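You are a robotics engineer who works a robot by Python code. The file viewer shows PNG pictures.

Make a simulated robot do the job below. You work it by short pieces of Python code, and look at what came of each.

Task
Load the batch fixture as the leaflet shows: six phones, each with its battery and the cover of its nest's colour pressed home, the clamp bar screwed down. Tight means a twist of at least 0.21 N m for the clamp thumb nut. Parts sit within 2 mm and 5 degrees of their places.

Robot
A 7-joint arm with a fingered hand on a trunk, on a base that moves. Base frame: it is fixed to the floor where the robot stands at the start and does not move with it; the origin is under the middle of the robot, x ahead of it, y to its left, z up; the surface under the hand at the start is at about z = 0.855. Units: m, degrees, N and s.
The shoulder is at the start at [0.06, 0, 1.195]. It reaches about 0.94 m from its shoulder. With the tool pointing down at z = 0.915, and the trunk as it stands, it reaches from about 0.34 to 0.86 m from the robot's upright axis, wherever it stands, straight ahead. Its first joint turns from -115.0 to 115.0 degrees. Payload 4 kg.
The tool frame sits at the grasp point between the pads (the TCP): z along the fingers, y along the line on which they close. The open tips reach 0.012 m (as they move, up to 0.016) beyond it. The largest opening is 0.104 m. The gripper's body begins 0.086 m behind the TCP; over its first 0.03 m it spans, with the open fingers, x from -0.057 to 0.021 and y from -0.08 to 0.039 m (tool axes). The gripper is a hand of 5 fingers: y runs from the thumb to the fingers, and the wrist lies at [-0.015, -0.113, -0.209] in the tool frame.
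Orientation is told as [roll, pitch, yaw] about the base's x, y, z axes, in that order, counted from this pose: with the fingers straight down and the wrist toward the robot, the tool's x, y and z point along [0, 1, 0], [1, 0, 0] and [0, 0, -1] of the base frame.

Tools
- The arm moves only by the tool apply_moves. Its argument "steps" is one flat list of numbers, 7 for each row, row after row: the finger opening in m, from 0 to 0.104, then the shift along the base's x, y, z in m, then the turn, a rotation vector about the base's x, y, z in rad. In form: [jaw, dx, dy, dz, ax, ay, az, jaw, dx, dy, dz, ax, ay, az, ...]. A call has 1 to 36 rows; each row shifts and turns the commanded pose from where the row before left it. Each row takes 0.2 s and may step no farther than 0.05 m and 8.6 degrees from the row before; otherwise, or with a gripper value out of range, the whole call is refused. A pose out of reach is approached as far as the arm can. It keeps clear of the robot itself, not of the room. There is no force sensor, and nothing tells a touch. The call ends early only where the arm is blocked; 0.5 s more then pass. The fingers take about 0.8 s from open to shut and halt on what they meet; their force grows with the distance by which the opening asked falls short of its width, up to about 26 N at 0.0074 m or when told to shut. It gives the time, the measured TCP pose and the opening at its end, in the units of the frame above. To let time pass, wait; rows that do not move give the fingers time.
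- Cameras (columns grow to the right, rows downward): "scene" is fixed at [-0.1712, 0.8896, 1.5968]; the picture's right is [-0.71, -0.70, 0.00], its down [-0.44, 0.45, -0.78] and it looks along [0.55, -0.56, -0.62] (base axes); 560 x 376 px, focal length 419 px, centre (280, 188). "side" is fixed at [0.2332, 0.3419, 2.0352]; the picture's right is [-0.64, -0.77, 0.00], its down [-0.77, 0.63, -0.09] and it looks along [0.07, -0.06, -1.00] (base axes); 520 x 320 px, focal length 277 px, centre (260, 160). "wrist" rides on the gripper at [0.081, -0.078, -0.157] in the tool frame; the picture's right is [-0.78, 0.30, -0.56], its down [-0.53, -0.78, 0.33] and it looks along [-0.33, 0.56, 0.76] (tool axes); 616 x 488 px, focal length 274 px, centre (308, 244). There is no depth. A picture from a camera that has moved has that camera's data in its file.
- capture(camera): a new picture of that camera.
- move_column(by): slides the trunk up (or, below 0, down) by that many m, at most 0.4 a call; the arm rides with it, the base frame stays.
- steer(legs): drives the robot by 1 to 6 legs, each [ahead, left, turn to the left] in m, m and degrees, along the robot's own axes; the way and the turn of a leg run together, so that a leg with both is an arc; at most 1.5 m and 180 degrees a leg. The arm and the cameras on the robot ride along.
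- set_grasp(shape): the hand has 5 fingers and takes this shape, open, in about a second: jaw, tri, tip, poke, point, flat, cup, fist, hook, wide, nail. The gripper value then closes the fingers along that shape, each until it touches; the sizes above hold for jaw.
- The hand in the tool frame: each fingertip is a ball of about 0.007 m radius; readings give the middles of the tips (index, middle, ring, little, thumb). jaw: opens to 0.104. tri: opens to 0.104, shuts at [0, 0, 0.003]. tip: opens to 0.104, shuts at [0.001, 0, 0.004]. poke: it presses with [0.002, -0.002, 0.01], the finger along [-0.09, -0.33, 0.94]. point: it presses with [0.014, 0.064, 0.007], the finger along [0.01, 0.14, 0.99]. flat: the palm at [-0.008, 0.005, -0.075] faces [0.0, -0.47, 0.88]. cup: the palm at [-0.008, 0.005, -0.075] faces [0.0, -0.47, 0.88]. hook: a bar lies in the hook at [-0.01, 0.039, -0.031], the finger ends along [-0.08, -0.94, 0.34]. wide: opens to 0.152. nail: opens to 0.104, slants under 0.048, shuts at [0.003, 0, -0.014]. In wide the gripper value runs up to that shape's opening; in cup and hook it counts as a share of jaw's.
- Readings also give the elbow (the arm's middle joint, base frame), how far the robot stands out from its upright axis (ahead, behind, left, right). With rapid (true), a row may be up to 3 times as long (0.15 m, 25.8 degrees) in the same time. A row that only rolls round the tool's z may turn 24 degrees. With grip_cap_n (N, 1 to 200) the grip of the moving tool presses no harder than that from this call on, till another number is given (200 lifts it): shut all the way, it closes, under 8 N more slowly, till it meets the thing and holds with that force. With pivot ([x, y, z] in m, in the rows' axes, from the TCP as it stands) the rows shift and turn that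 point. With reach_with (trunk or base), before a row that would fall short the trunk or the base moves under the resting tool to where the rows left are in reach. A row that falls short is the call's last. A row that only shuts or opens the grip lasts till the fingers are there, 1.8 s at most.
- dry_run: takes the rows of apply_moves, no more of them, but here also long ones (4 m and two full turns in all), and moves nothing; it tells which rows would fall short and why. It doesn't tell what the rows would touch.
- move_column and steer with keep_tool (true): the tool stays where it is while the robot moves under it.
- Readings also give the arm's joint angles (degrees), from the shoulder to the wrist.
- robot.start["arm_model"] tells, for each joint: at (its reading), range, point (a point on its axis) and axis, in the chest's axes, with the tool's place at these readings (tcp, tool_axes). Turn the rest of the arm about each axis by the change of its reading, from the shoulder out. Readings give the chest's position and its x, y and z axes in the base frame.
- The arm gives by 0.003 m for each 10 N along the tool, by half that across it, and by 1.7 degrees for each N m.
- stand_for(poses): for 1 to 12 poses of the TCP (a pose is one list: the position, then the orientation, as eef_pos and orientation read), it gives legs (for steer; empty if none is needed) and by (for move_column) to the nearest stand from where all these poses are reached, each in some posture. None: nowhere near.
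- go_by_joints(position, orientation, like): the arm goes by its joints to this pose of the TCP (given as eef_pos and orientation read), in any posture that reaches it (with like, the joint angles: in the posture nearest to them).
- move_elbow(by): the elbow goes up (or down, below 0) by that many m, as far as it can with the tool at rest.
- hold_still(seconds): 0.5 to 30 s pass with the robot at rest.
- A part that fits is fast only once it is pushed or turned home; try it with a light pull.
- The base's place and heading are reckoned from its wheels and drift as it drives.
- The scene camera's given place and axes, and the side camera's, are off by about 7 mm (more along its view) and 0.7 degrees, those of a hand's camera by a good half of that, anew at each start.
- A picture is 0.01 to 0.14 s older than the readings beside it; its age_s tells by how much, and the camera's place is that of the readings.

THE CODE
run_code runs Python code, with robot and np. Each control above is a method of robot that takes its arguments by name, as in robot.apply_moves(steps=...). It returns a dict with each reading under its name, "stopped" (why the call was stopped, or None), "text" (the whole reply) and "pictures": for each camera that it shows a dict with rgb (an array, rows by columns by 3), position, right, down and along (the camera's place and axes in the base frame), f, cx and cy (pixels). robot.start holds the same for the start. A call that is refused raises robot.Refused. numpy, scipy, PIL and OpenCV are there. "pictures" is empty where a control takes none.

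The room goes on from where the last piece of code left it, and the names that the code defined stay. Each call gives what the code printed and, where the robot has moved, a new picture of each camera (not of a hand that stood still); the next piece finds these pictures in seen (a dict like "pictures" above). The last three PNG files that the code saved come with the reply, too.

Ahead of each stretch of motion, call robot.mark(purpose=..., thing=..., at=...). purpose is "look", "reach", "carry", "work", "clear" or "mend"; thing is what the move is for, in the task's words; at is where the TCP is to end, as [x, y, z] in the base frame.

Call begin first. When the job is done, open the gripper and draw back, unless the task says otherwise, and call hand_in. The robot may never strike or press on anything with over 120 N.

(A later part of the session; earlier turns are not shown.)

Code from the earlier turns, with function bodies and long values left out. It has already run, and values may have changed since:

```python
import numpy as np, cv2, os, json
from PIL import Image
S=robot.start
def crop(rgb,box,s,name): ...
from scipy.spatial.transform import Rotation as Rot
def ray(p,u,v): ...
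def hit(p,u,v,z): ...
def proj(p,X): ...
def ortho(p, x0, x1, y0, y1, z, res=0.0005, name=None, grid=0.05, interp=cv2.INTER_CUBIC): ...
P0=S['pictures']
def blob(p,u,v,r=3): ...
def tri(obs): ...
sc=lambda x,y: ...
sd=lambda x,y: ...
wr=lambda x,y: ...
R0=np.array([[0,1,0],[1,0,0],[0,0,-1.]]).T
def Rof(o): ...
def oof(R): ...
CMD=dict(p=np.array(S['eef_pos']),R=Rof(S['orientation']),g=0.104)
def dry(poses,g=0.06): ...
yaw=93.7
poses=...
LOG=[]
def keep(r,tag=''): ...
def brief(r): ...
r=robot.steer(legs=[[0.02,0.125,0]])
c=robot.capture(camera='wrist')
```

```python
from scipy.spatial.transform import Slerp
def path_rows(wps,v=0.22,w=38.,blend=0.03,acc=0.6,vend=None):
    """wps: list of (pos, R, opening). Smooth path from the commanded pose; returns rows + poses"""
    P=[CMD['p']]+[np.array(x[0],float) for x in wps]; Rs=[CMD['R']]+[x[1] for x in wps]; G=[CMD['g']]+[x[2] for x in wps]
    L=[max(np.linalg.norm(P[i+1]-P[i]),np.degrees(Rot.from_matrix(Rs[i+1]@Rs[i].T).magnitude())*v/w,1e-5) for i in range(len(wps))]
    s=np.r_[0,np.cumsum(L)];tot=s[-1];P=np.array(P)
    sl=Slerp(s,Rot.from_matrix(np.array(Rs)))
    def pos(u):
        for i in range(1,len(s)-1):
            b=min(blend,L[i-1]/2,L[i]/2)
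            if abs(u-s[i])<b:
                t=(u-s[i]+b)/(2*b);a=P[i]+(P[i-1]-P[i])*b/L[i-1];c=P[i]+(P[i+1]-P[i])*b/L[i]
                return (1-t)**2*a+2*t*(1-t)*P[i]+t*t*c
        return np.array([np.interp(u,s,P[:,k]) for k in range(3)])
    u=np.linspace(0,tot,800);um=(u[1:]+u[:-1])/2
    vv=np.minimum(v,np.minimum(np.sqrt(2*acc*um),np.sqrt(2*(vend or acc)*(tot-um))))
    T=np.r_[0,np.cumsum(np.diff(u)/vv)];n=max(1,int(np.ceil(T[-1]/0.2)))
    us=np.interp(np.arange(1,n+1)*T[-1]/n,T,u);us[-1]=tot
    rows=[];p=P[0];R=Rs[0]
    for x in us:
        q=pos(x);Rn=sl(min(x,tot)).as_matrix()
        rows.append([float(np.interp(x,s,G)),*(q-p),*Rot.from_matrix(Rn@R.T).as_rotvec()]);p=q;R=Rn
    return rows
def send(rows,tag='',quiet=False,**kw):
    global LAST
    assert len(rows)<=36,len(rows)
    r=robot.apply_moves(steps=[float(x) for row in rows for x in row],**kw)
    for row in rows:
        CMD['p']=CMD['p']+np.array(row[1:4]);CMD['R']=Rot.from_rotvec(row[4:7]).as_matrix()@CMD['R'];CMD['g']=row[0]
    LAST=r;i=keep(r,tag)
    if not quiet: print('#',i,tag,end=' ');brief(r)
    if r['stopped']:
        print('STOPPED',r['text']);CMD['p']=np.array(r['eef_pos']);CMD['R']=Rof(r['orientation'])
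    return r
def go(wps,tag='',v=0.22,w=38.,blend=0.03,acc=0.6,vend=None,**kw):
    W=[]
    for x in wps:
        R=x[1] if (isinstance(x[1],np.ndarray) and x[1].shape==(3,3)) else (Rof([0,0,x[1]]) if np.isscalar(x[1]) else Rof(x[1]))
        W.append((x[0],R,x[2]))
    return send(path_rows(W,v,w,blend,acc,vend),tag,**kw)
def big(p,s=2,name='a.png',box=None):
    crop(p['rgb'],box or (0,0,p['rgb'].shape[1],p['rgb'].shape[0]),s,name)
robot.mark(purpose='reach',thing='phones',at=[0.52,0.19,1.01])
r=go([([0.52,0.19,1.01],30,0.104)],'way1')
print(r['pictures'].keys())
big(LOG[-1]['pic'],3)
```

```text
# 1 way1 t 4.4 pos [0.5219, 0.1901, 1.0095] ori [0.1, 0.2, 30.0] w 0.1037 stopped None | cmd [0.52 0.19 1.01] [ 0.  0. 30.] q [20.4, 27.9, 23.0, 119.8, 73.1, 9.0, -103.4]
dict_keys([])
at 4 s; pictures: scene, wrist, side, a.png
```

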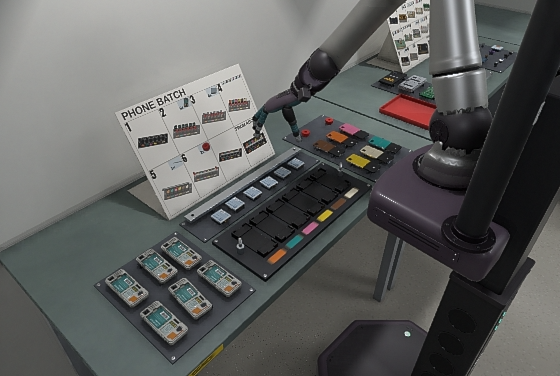

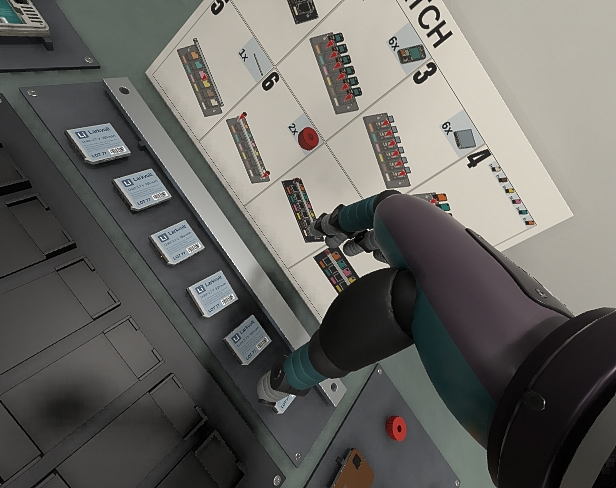

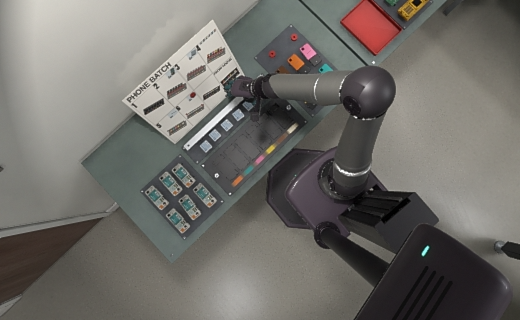

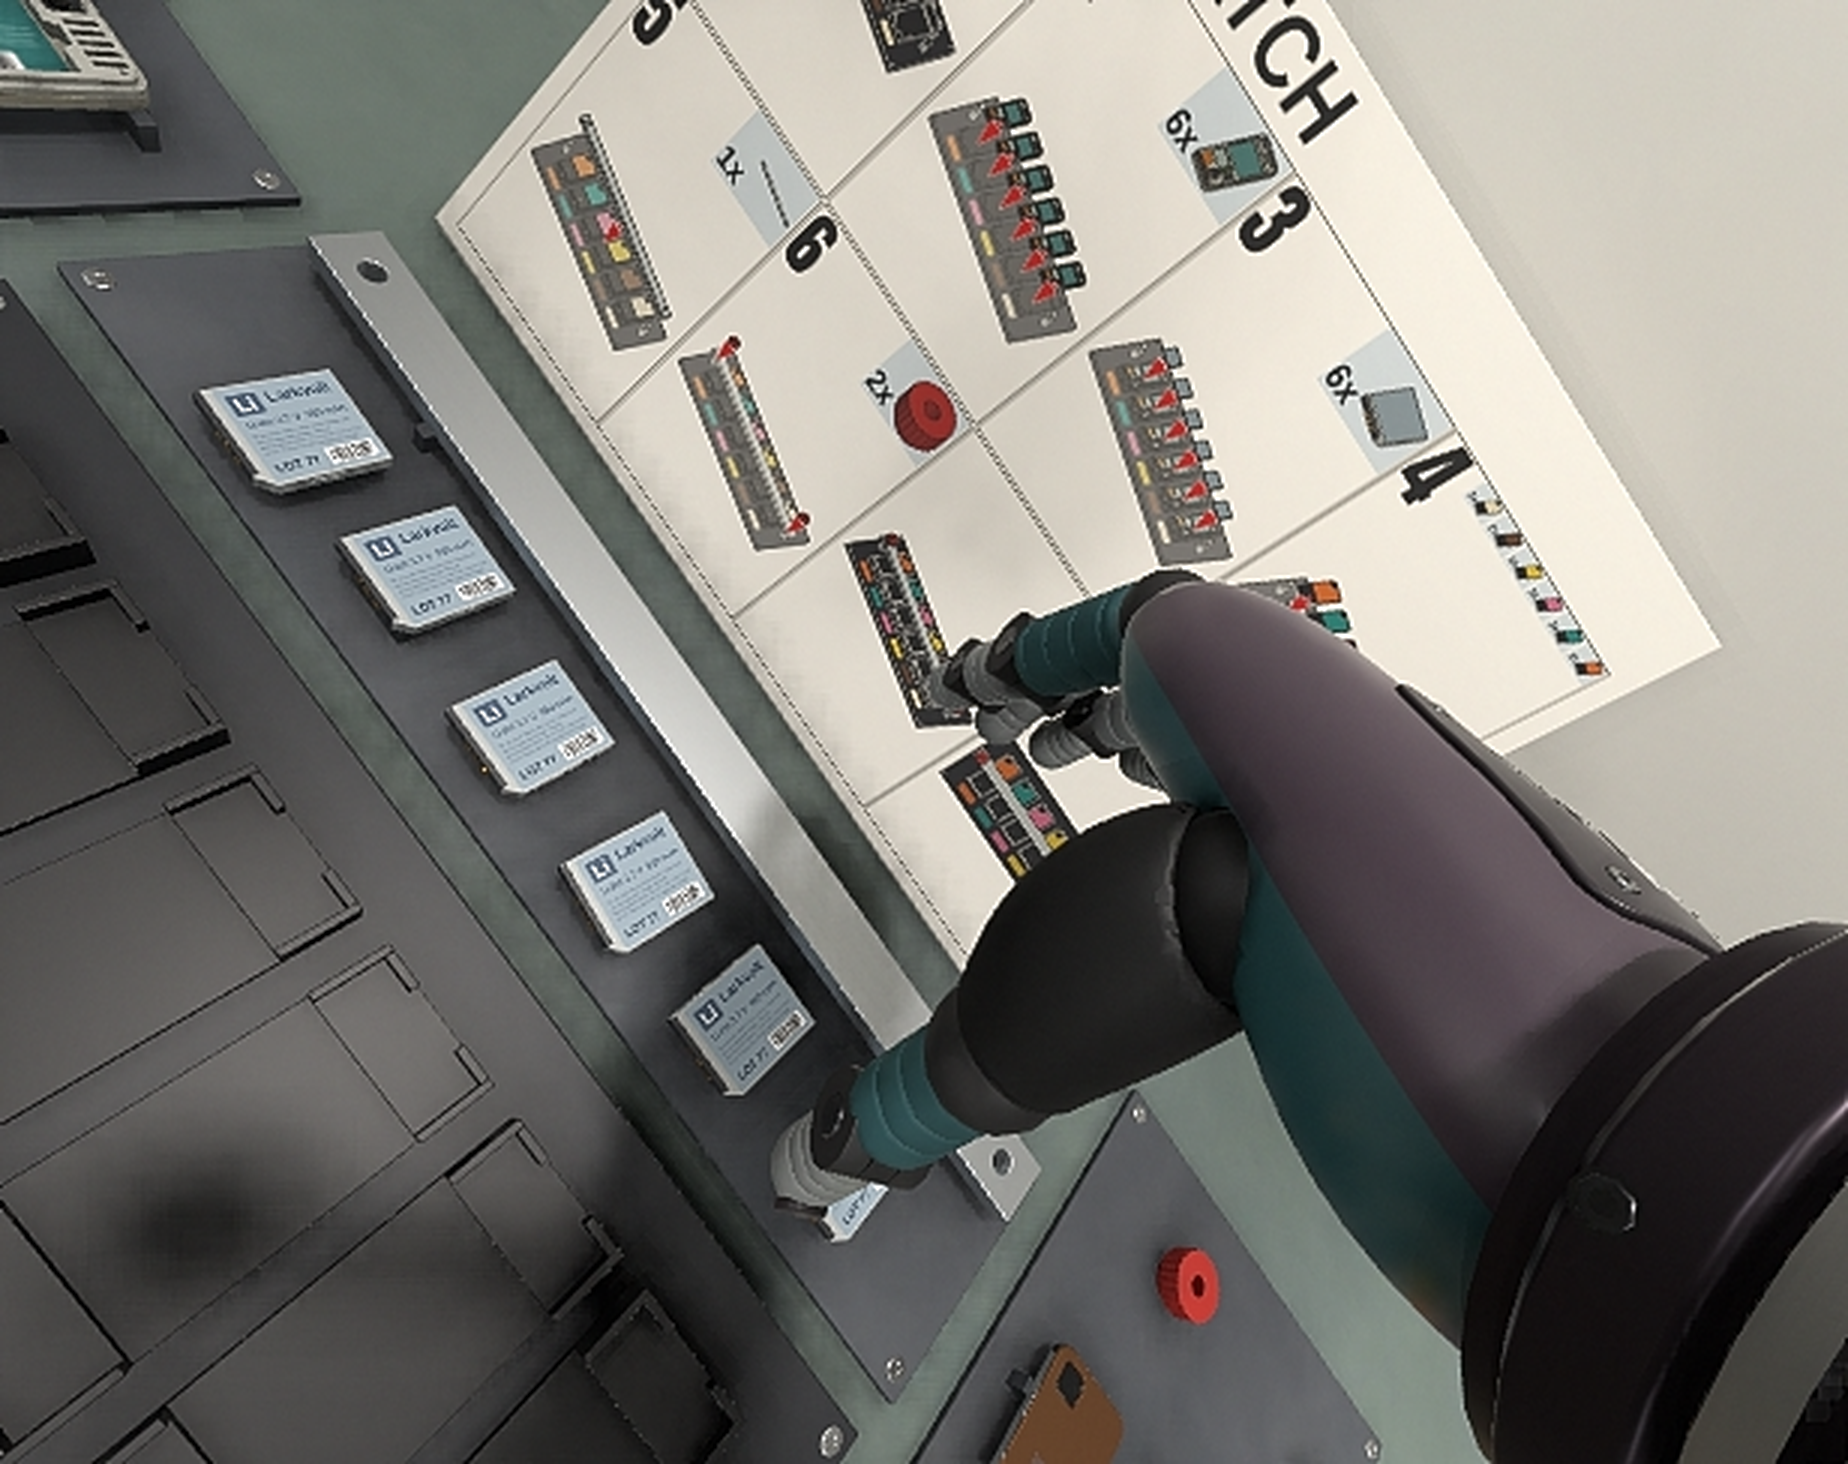

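```python
def plane_view(p,O,ex,ey,W,H,res,name):
    a,b=np.meshgrid(np.arange(0,W,res),np.arange(0,H,res))
    uv=proj(p,O+a[...,None]*ex+b[...,None]*ey).astype(np.float32)
    im=cv2.remap(p['rgb'],uv[...,0]-0.5,uv[...,1]-0.5,cv2.INTER_CUBIC);Image.fromarray(im).save(name)
O=np.array([0.758,0.53,1.11]);ex=np.array([0.065,-0.998,0]);ey=np.array([0.6096,0.5129,0.8337])-np.array([0.7582,0.5204,1.1035]);ey/=np.linalg.norm(ey)
plane_view(LOG[1]['pic'],O,ex,ey,0.46,0.33,0.0003,'a.png')
robot.mark(purpose='reach',thing='phones',at=[0.47,0.31,0.975])
r=go([([0.47,0.31,0.975],72,0.09)],'way2')
big(LOG[-1]['pic'],3,'b.png')
```

```text
# 2 way2 t 6.6 pos [0.4698, 0.3091, 0.9755] ori [-0.2, 0.1, 71.8] w 0.0908 stopped None | cmd [0.47  0.31  0.975] [ 0.  0. 72.] q [10.3, 36.8, 25.9, 115.4, 54.8, 21.4, -113.5]
at 7 s; pictures: scene, wrist, side, a.png, b.png
```

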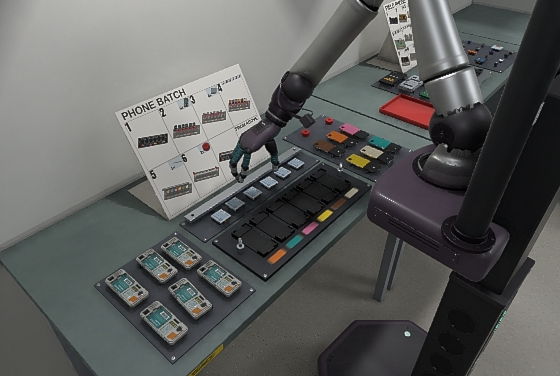

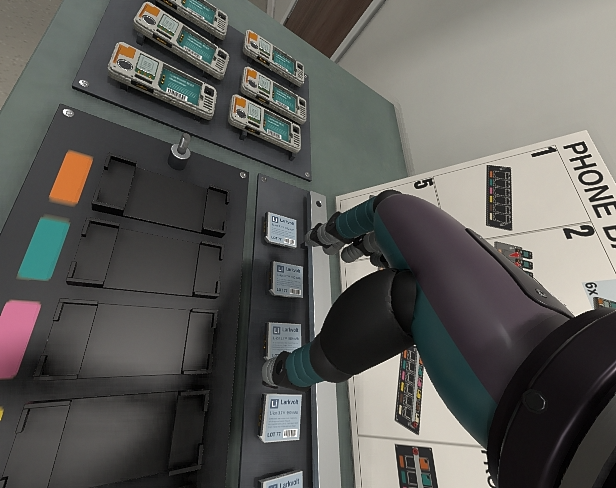

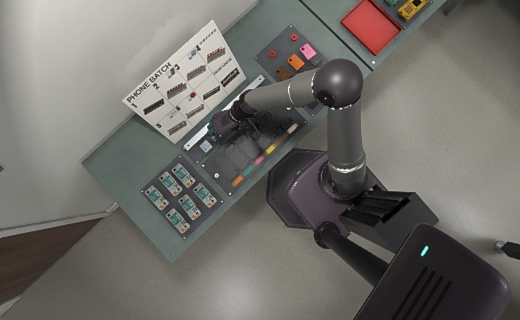

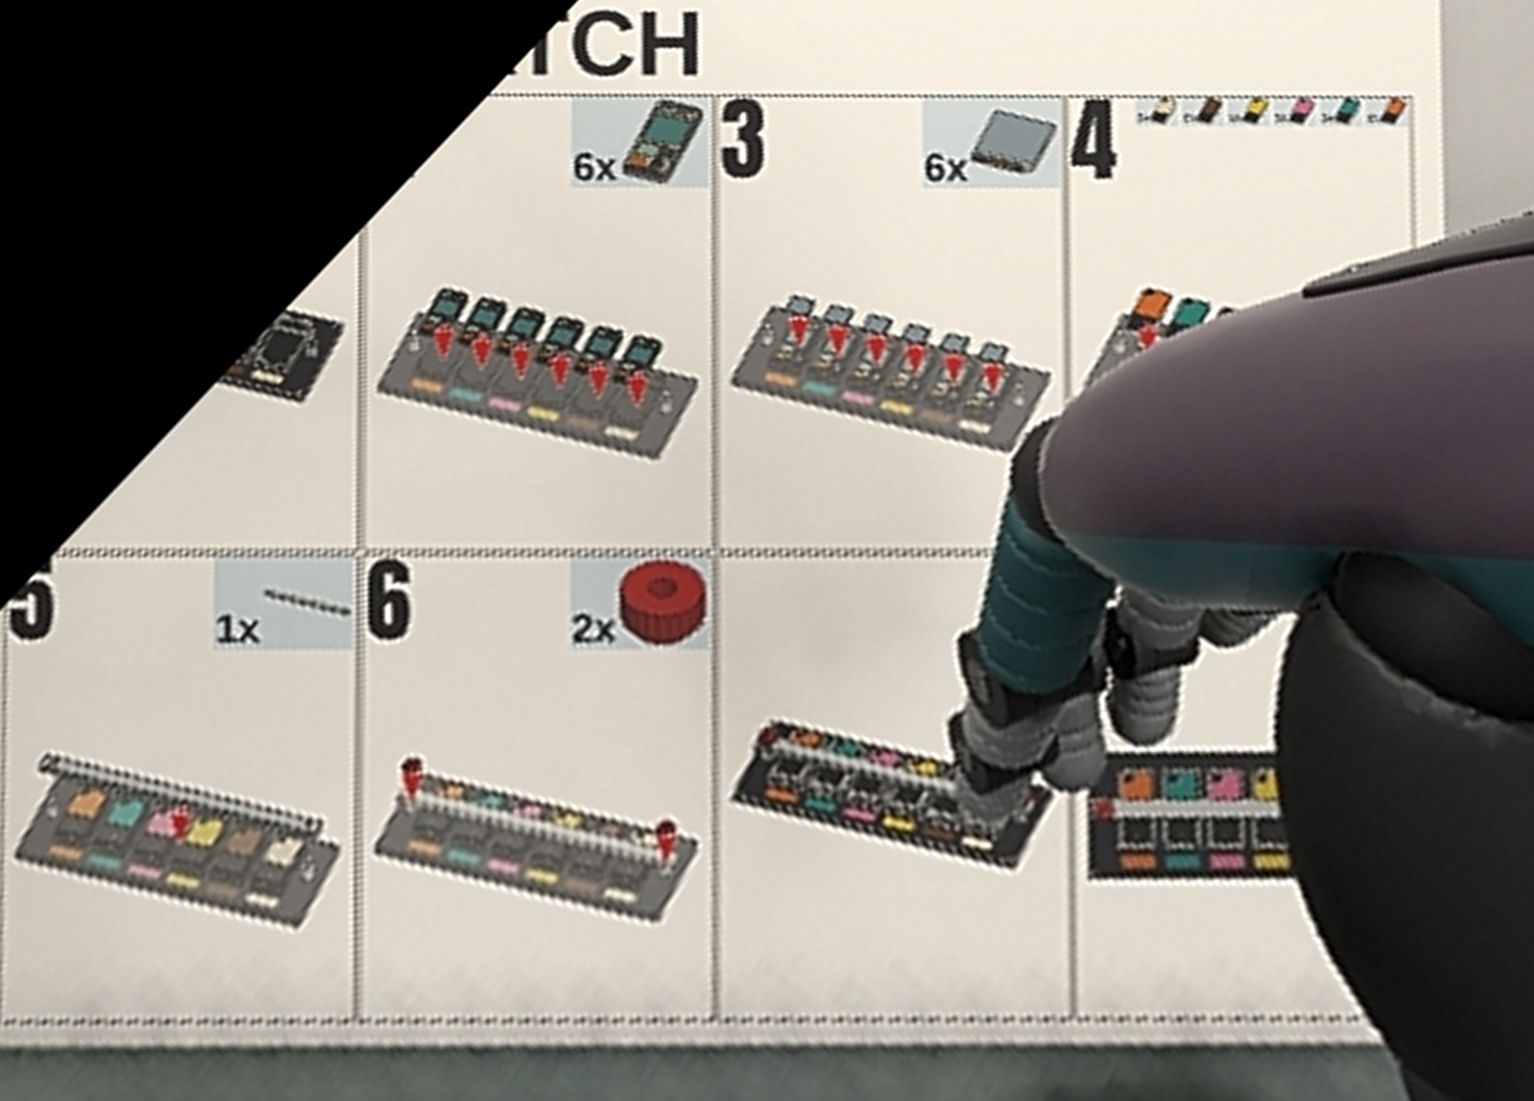

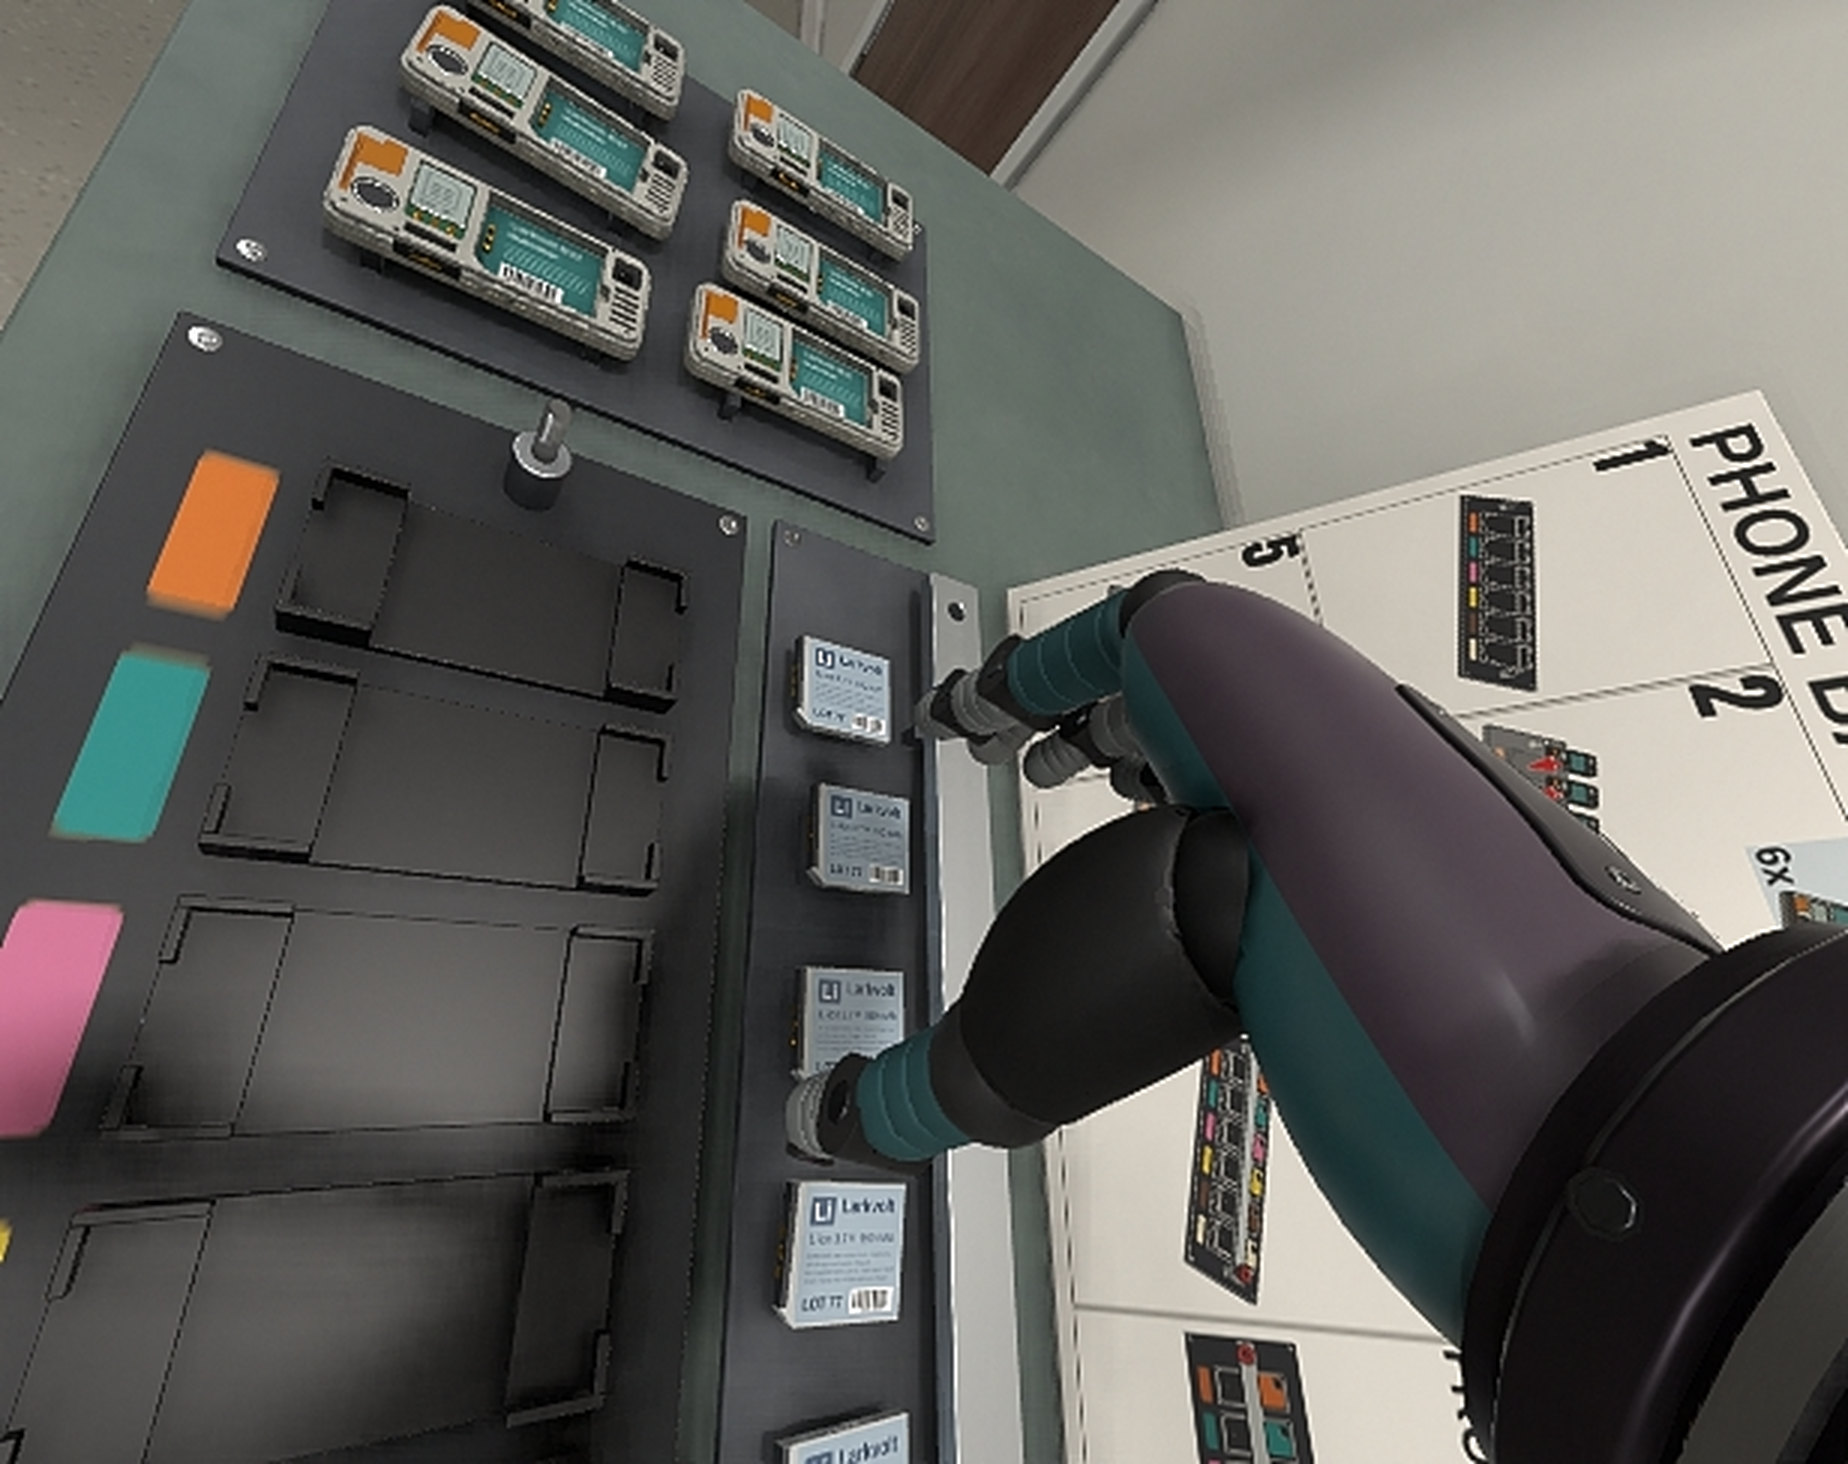

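```python
robot.mark(purpose='reach',thing='phone 1',at=[0.375,0.53,0.925])
r=go([([0.375,0.53,0.925],93.7,0.075)],'way3')
print(r['fingertips'])
r=robot.set_grasp(shape='tri');print(r['text']);CMD['g']=0.104
keep(r,'tri')
big(LOG[-2]['pic'],3,'a.png');big(LOG[-1]['pic'],3,'b.png')
```

```text
# 3 way3 t 8.8 pos [0.3736, 0.5305, 0.9236] ori [0.1, 0.0, 93.7] w 0.0762 stopped None | cmd [0.375 0.53  0.925] [ 0.   0.  93.7] q [-22.0, 50.1, 26.7, 103.1, 50.8, 13.6, -105.7]
[[0.0052, 0.0444, 0.0042], [-0.0114, 0.0453, 0.0038], [-0.0272, 0.0448, 0.0005], [-0.042, 0.0429, -0.0129], [-0.0005, -0.0459, 0.0033]]
t: 9.7
eef_pos: [0.3738, 0.5304, 0.9237]
orientation: [0.1, -0.1, 93.7]
gripper_width: 0.0983
shape: tri
fingertips: [[0.008, 0.0567, 0.0027], [-0.009, 0.0584, 0.0041], [-0.0249, -0.0076, -0.0533], [-0.0359, -0.0095, -0.0557], [0.0003, -0.059, 0.0026]]
joint angles: [-21.9, 50.2, 26.9, 103.2, 50.9, 13.5, -105.8]
elbow: [0.3291, 0.2261, 1.419]
trunk travel left (down, up): [-0.775, 0.215]
robot x, y, heading: [0.019, 0.1199, -0.1]
stands out: [0.427, 0.276, 0.484, 0.276]
chest position: [0.0207, 0.1248, 1.1944]
chest axes: [[1.0, 0.0, -0.0014], [0.0, 1.0, -0.0017], [0.0014, 0.0017, 1.0]]
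at 10 s; pictures: scene, wrist, side, a.png, b.png
```

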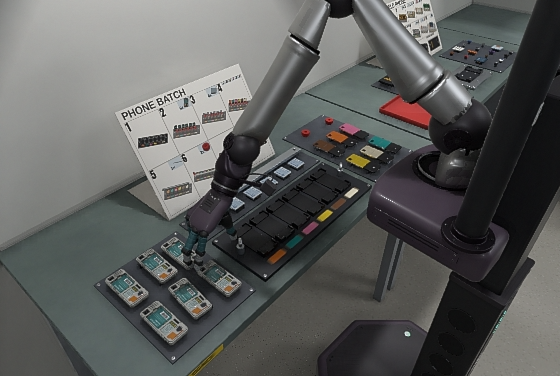

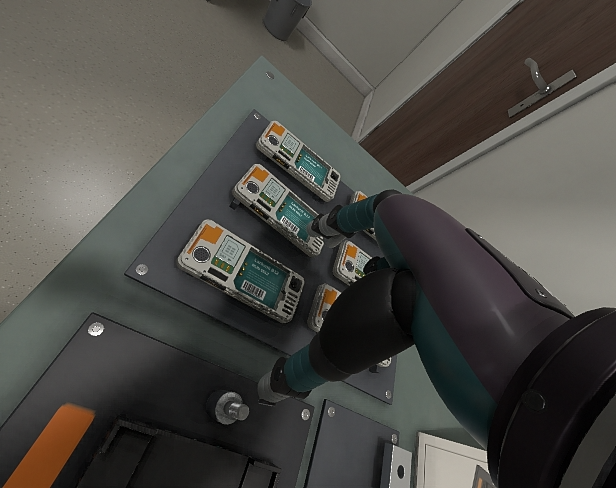

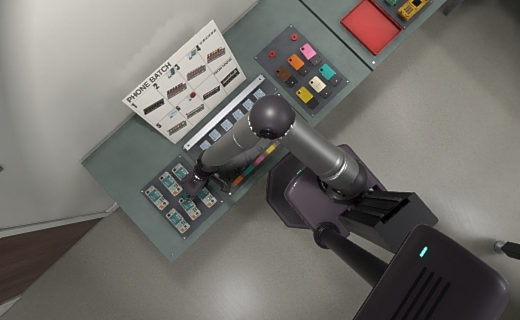

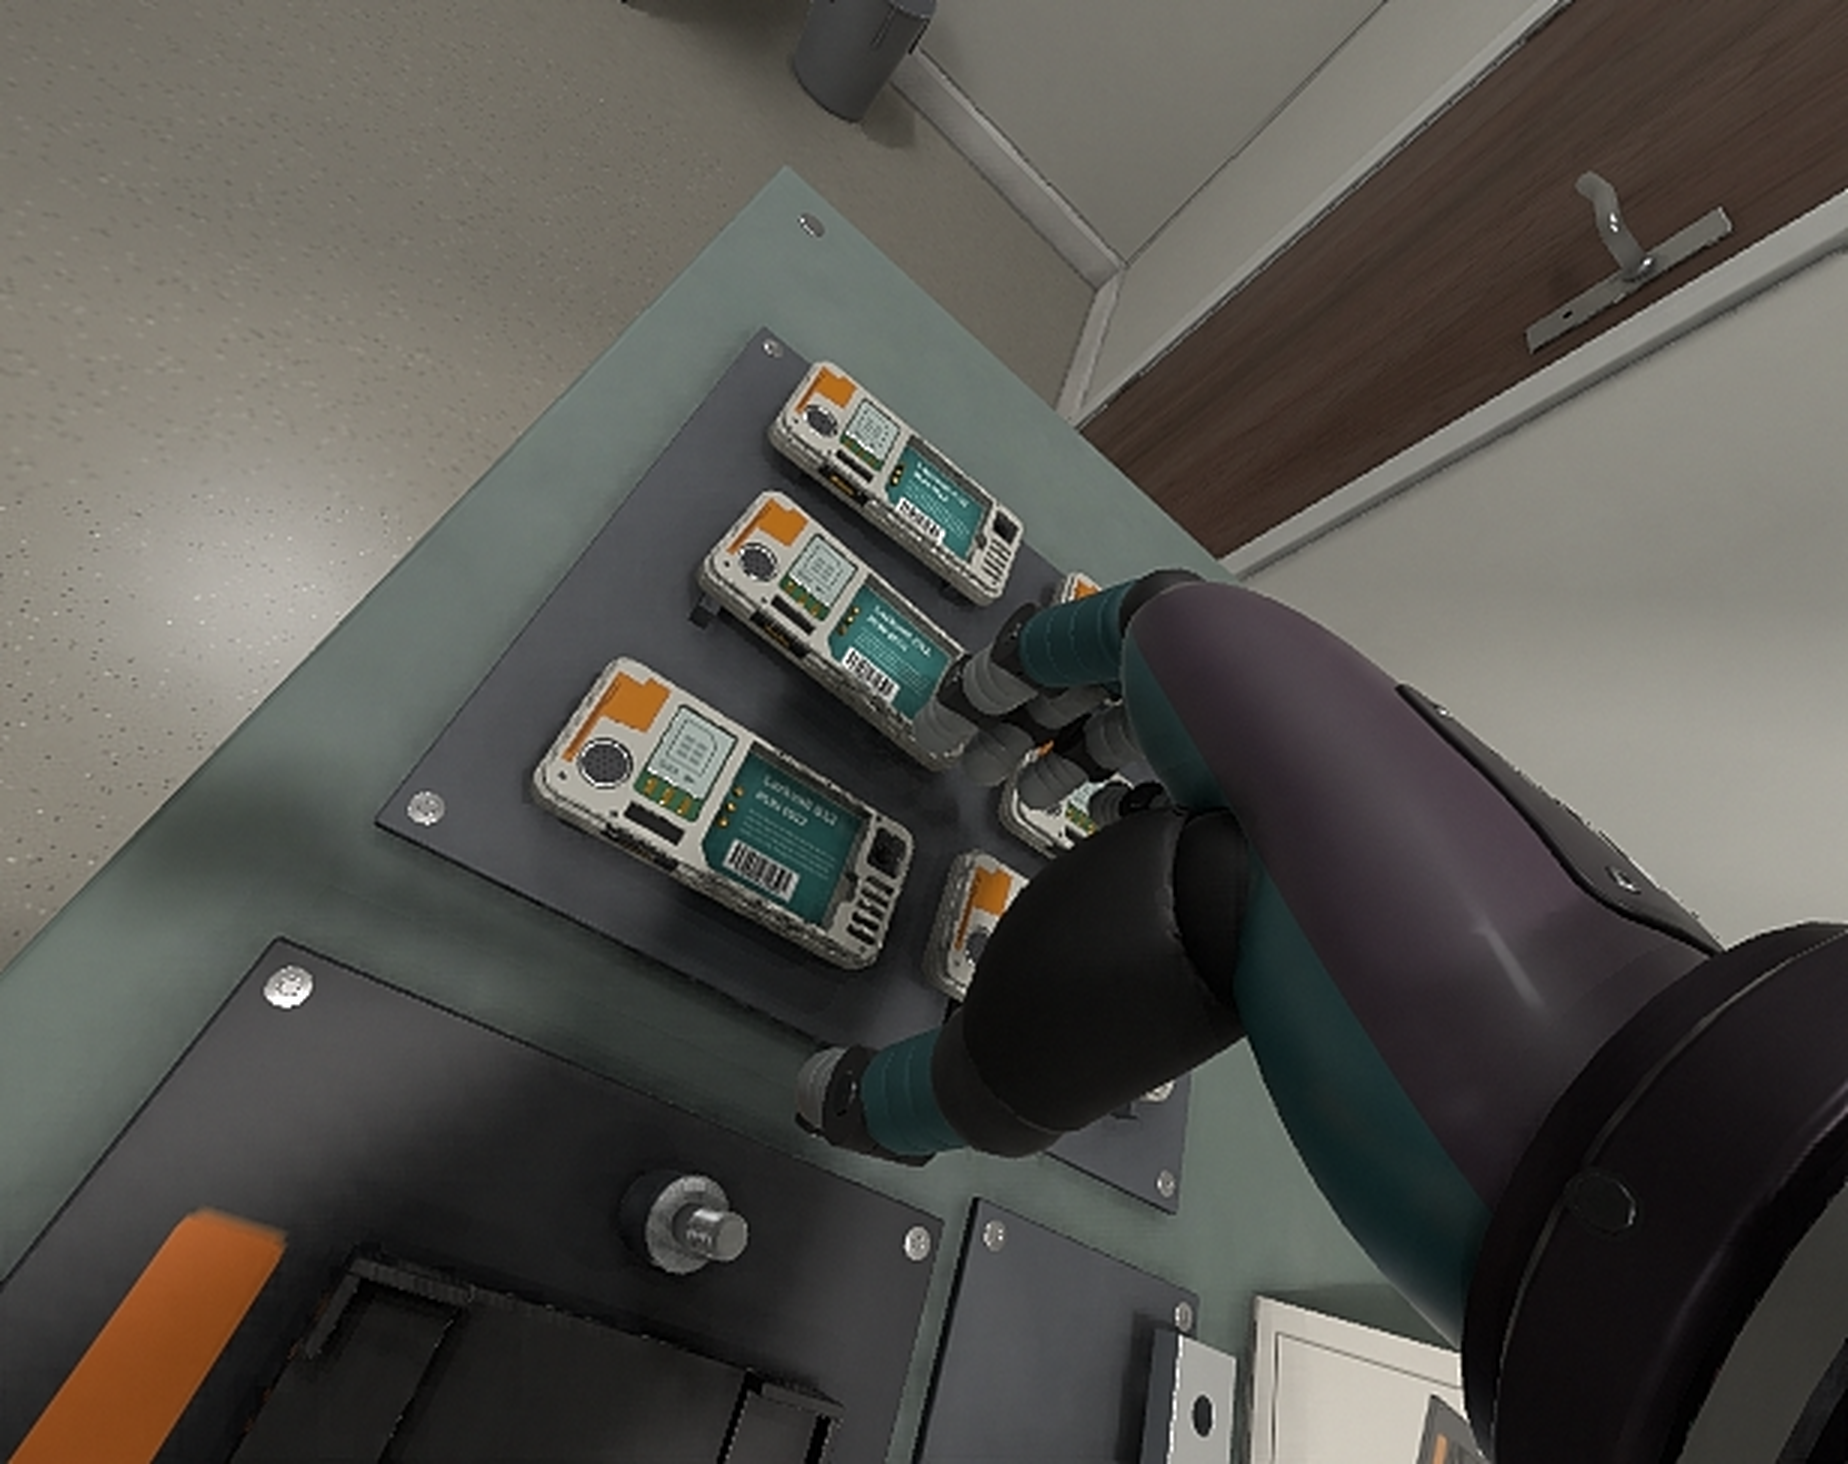

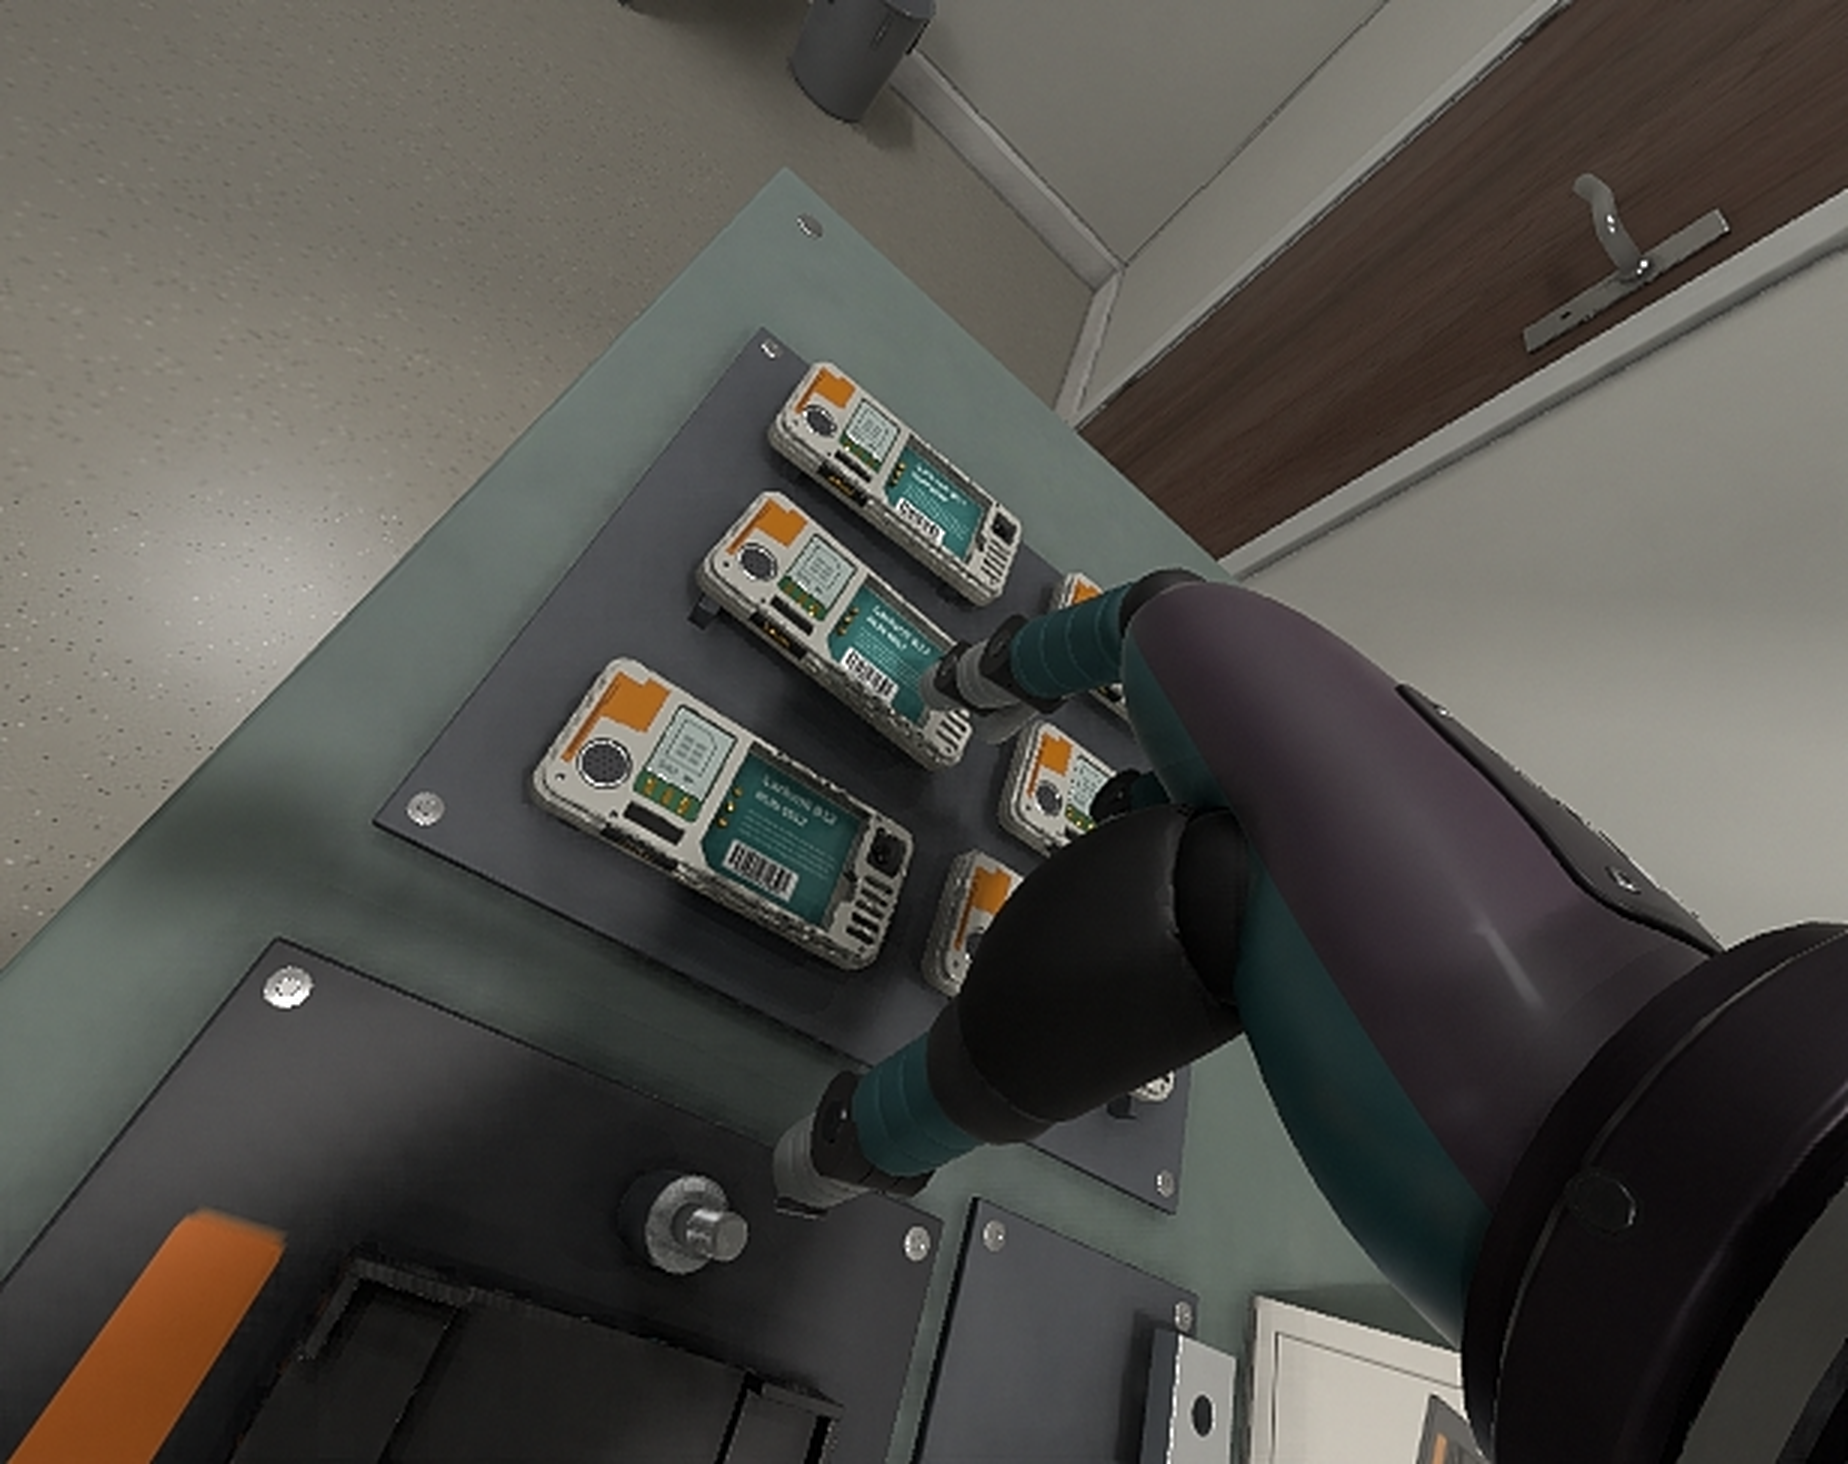

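```python
def camR(p): 
    M=np.array([p['right'],p['down'],p['along']]).T
    U,_,V=np.linalg.svd(M);return U@V
for i,l in enumerate(LOG):
    R=Rof(l['ori']);p=l['pic']
    print(i,R.T@(p['position']-l['pos']),Rot.from_matrix(R.T@camR(p)).as_rotvec(),p['age_s'],p['f'])
big(LOG[0]['pic'],3,'a.png')
```

```text
0 [ 0.0806 -0.0787 -0.1566] [-0.6728  0.6739  2.5067] 0.022 273.6
1 [ 0.0807 -0.0782 -0.1566] [-0.6723  0.6713  2.5051] 0.033 273.6
2 [ 0.0816 -0.0766 -0.1559] [-0.6708  0.6721  2.5061] 0.029 273.6
3 [ 0.0809 -0.0784 -0.1561] [-0.672   0.6725  2.5066] 0.041 273.6
4 [ 0.0811 -0.0782 -0.1561] [-0.6727  0.6718  2.5073] 0.039 273.6
at 10 s; pictures: a.png
```

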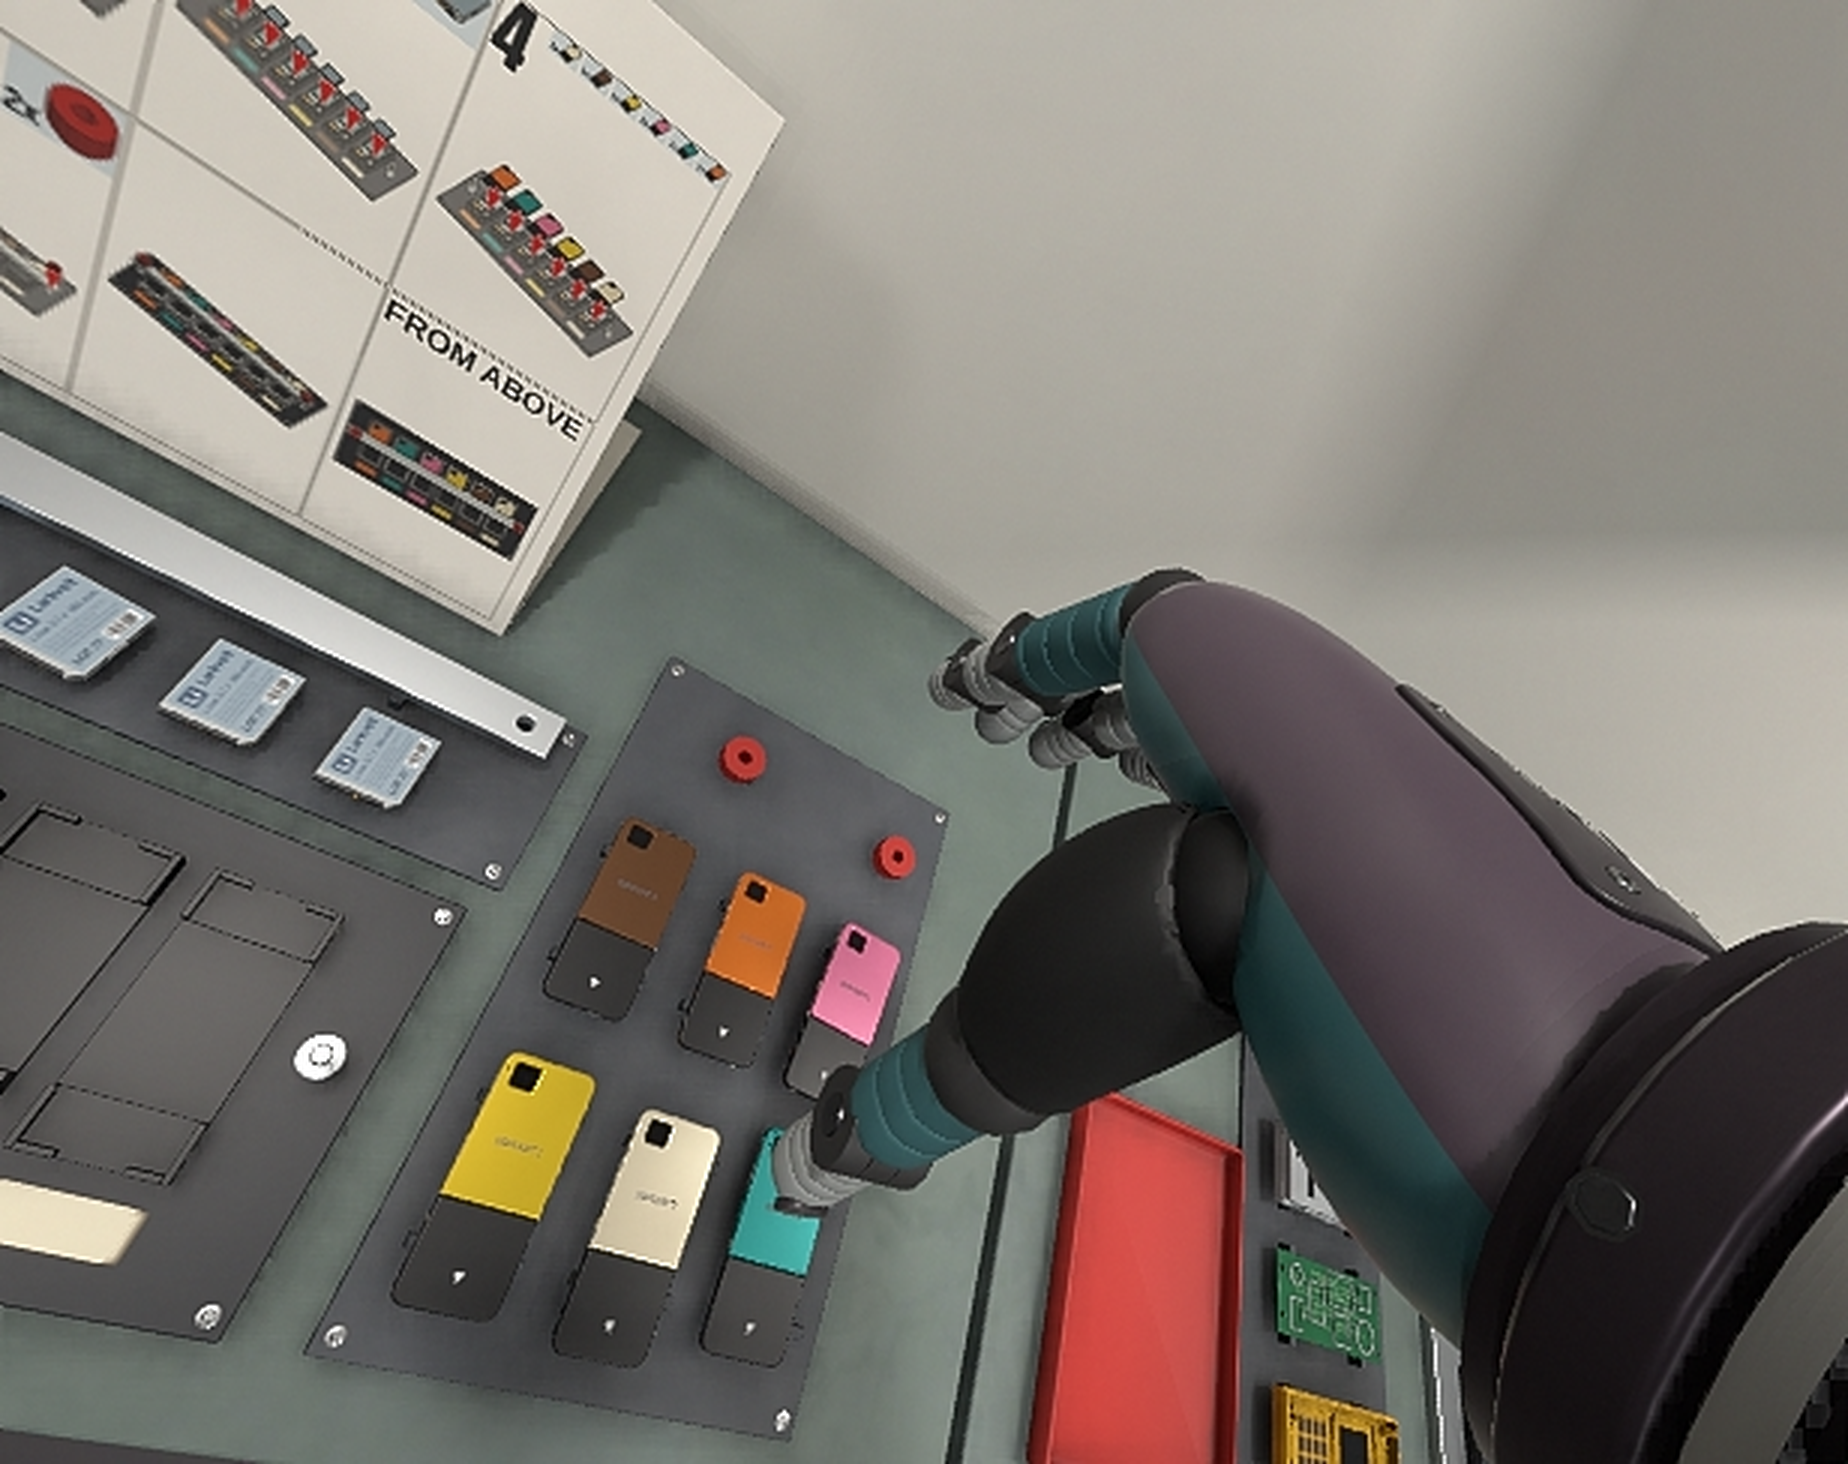

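```python
for k in range(3):
    p=robot.capture(camera='wrist')['pictures']['wrist'];print(p['position'],Rot.from_matrix(camR(p)).as_rotvec(),p['age_s'])
print(LOG[4]['pic']['position'],Rot.from_matrix(camR(LOG[4]['pic'])).as_rotvec());print(LOG[3]['pic']['position'],Rot.from_matrix(camR(LOG[3]['pic'])).as_rotvec())
print(seen['wrist']['position'],Rot.from_matrix(camR(seen['wrist'])).as_rotvec())
print(sorted(os.listdir('pics')))
```

```text
[0.2982 0.4469 1.0798] [-2.4541 -0.6985 -0.6407] 0.039
[0.2982 0.4469 1.0798] [-2.4541 -0.6985 -0.6407] 0.039
[0.2982 0.4469 1.0798] [-2.4541 -0.6985 -0.6407] 0.039
[0.2982 0.4469 1.0798] [-2.4541 -0.6985 -0.6407]
[0.2982 0.4471 1.0798] [-2.455  -0.7    -0.6397]
[0.2982 0.4469 1.0798] [-2.4541 -0.6985 -0.6407]
['000_scene.json', '000_scene.png', '000_side.json', '000_side.png', '000_wrist.json', '000_wrist.png', '001_scene.json', '001_scene.png', '001_side.json', '001_side.png', '001_wrist.json', '001_wrist.png', '004_scene.json', '004_scene.png', '004_side.json', '004_side.png', '004_wrist.json', '004_wrist.png', '009_scene.json', '009_scene.png', '009_side.json', '009_side.png', '009_wrist.json', '009_wrist.png', '011_wrist.json', '011_wrist.png', '012_wrist.json', '012_wrist.png', '013_scene.json', '013_scene.png', '013_side.json', '013_side.png', '013_wrist.json', '013_wrist.png', '015_wrist.json', '015_wrist.png', '016_scene.json', '016_scene.png', '016_side.json', '016_side.png', '016_wrist.json', '016_wrist.png', '018_wrist.json', '018_wrist.png', '019_scene.json', '019_scene.png', '019_side.json', '019_side.png', '019_wrist.json', '019_wrist.png', '021_wrist.json', '021_wrist.png', '023_wrist.json', '023_wrist.png', '024_scene.json', '024_scene.png', '024_side.json', '024_side.png', '024_wrist.json', '024_wrist.png', '025_wrist.json',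 '025_wrist.png', '026_wrist.json', '026_wrist.png', '027_wrist.json', '027_wrist.png']
at 10 s; pictures: none, as the robot has not moved
```

```python
def loadpic(n,c='wrist'):
    j=json.load(open('pics/%03d_%s.json'%(n,c)));p={k:(np.array(v) if isinstance(v,list) else v) for k,v in j.items()}
    p['rgb']=np.array(Image.open('pics/%03d_%s.png'%(n,c)).convert('RGB'));return p
print(json.load(open('pics/013_wrist.json')))
for n in (0,1,4,9,11,12,13,15,16,18,19,21,23,24):
    p=loadpic(n);print(n,p['position'],Rot.from_matrix(camR(p)).as_rotvec(),p.get('age_s'))
```

```text
{'position': [0.3908, 0.0367, 1.3308], 'right': [0.2965, -0.7757, 0.5571], 'down': [-0.7768, -0.5352, -0.3317], 'along': [0.5555, -0.3345, -0.7613], 'f': 273.6, 'cx': 308.0, 'cy': 244.0, 'age_s': 0.022}
0 [ 0.3726 -0.0866  1.3291] [ 2.5272 -1.5123  1.0848] 0.033
1 [ 0.3726 -0.0866  1.3291] [ 2.5272 -1.5123  1.0848] 0.033
4 [ 0.3726 -0.0866  1.3291] [ 2.5272 -1.5123  1.0848] 0.033
9 [ 0.3726 -0.0866  1.3291] [ 2.5272 -1.5123  1.0848] 0.033
11 [0.3908 0.0367 1.3308] [ 2.5281 -1.5137  1.0848] 0.022
12 [0.3908 0.0367 1.3308] [ 2.5281 -1.5137  1.0848] 0.022
13 [0.3908 0.0367 1.3308] [ 2.5281 -1.5137  1.0848] 0.022
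15 [0.4144 0.2209 1.1665] [-2.6887  0.7642 -0.9873] 0.033
16 [0.4144 0.2209 1.1665] [-2.6887  0.7642 -0.9873] 0.033
18 [0.3679 0.2623 1.1312] [-2.6119 -0.2307 -0.7833] 0.029
19 [0.3679 0.2623 1.1312] [-2.6119 -0.2307 -0.7833] 0.029
21 [0.2982 0.4471 1.0798] [-2.455  -0.7    -0.6397] 0.041
23 [0.2982 0.4469 1.0798] [-2.4541 -0.6985 -0.6407] 0.039
24 [0.2982 0.4469 1.0798] [-2.4541 -0.6985 -0.6407] 0.039
at 10 s; pictures: none, as the robot has not moved
```

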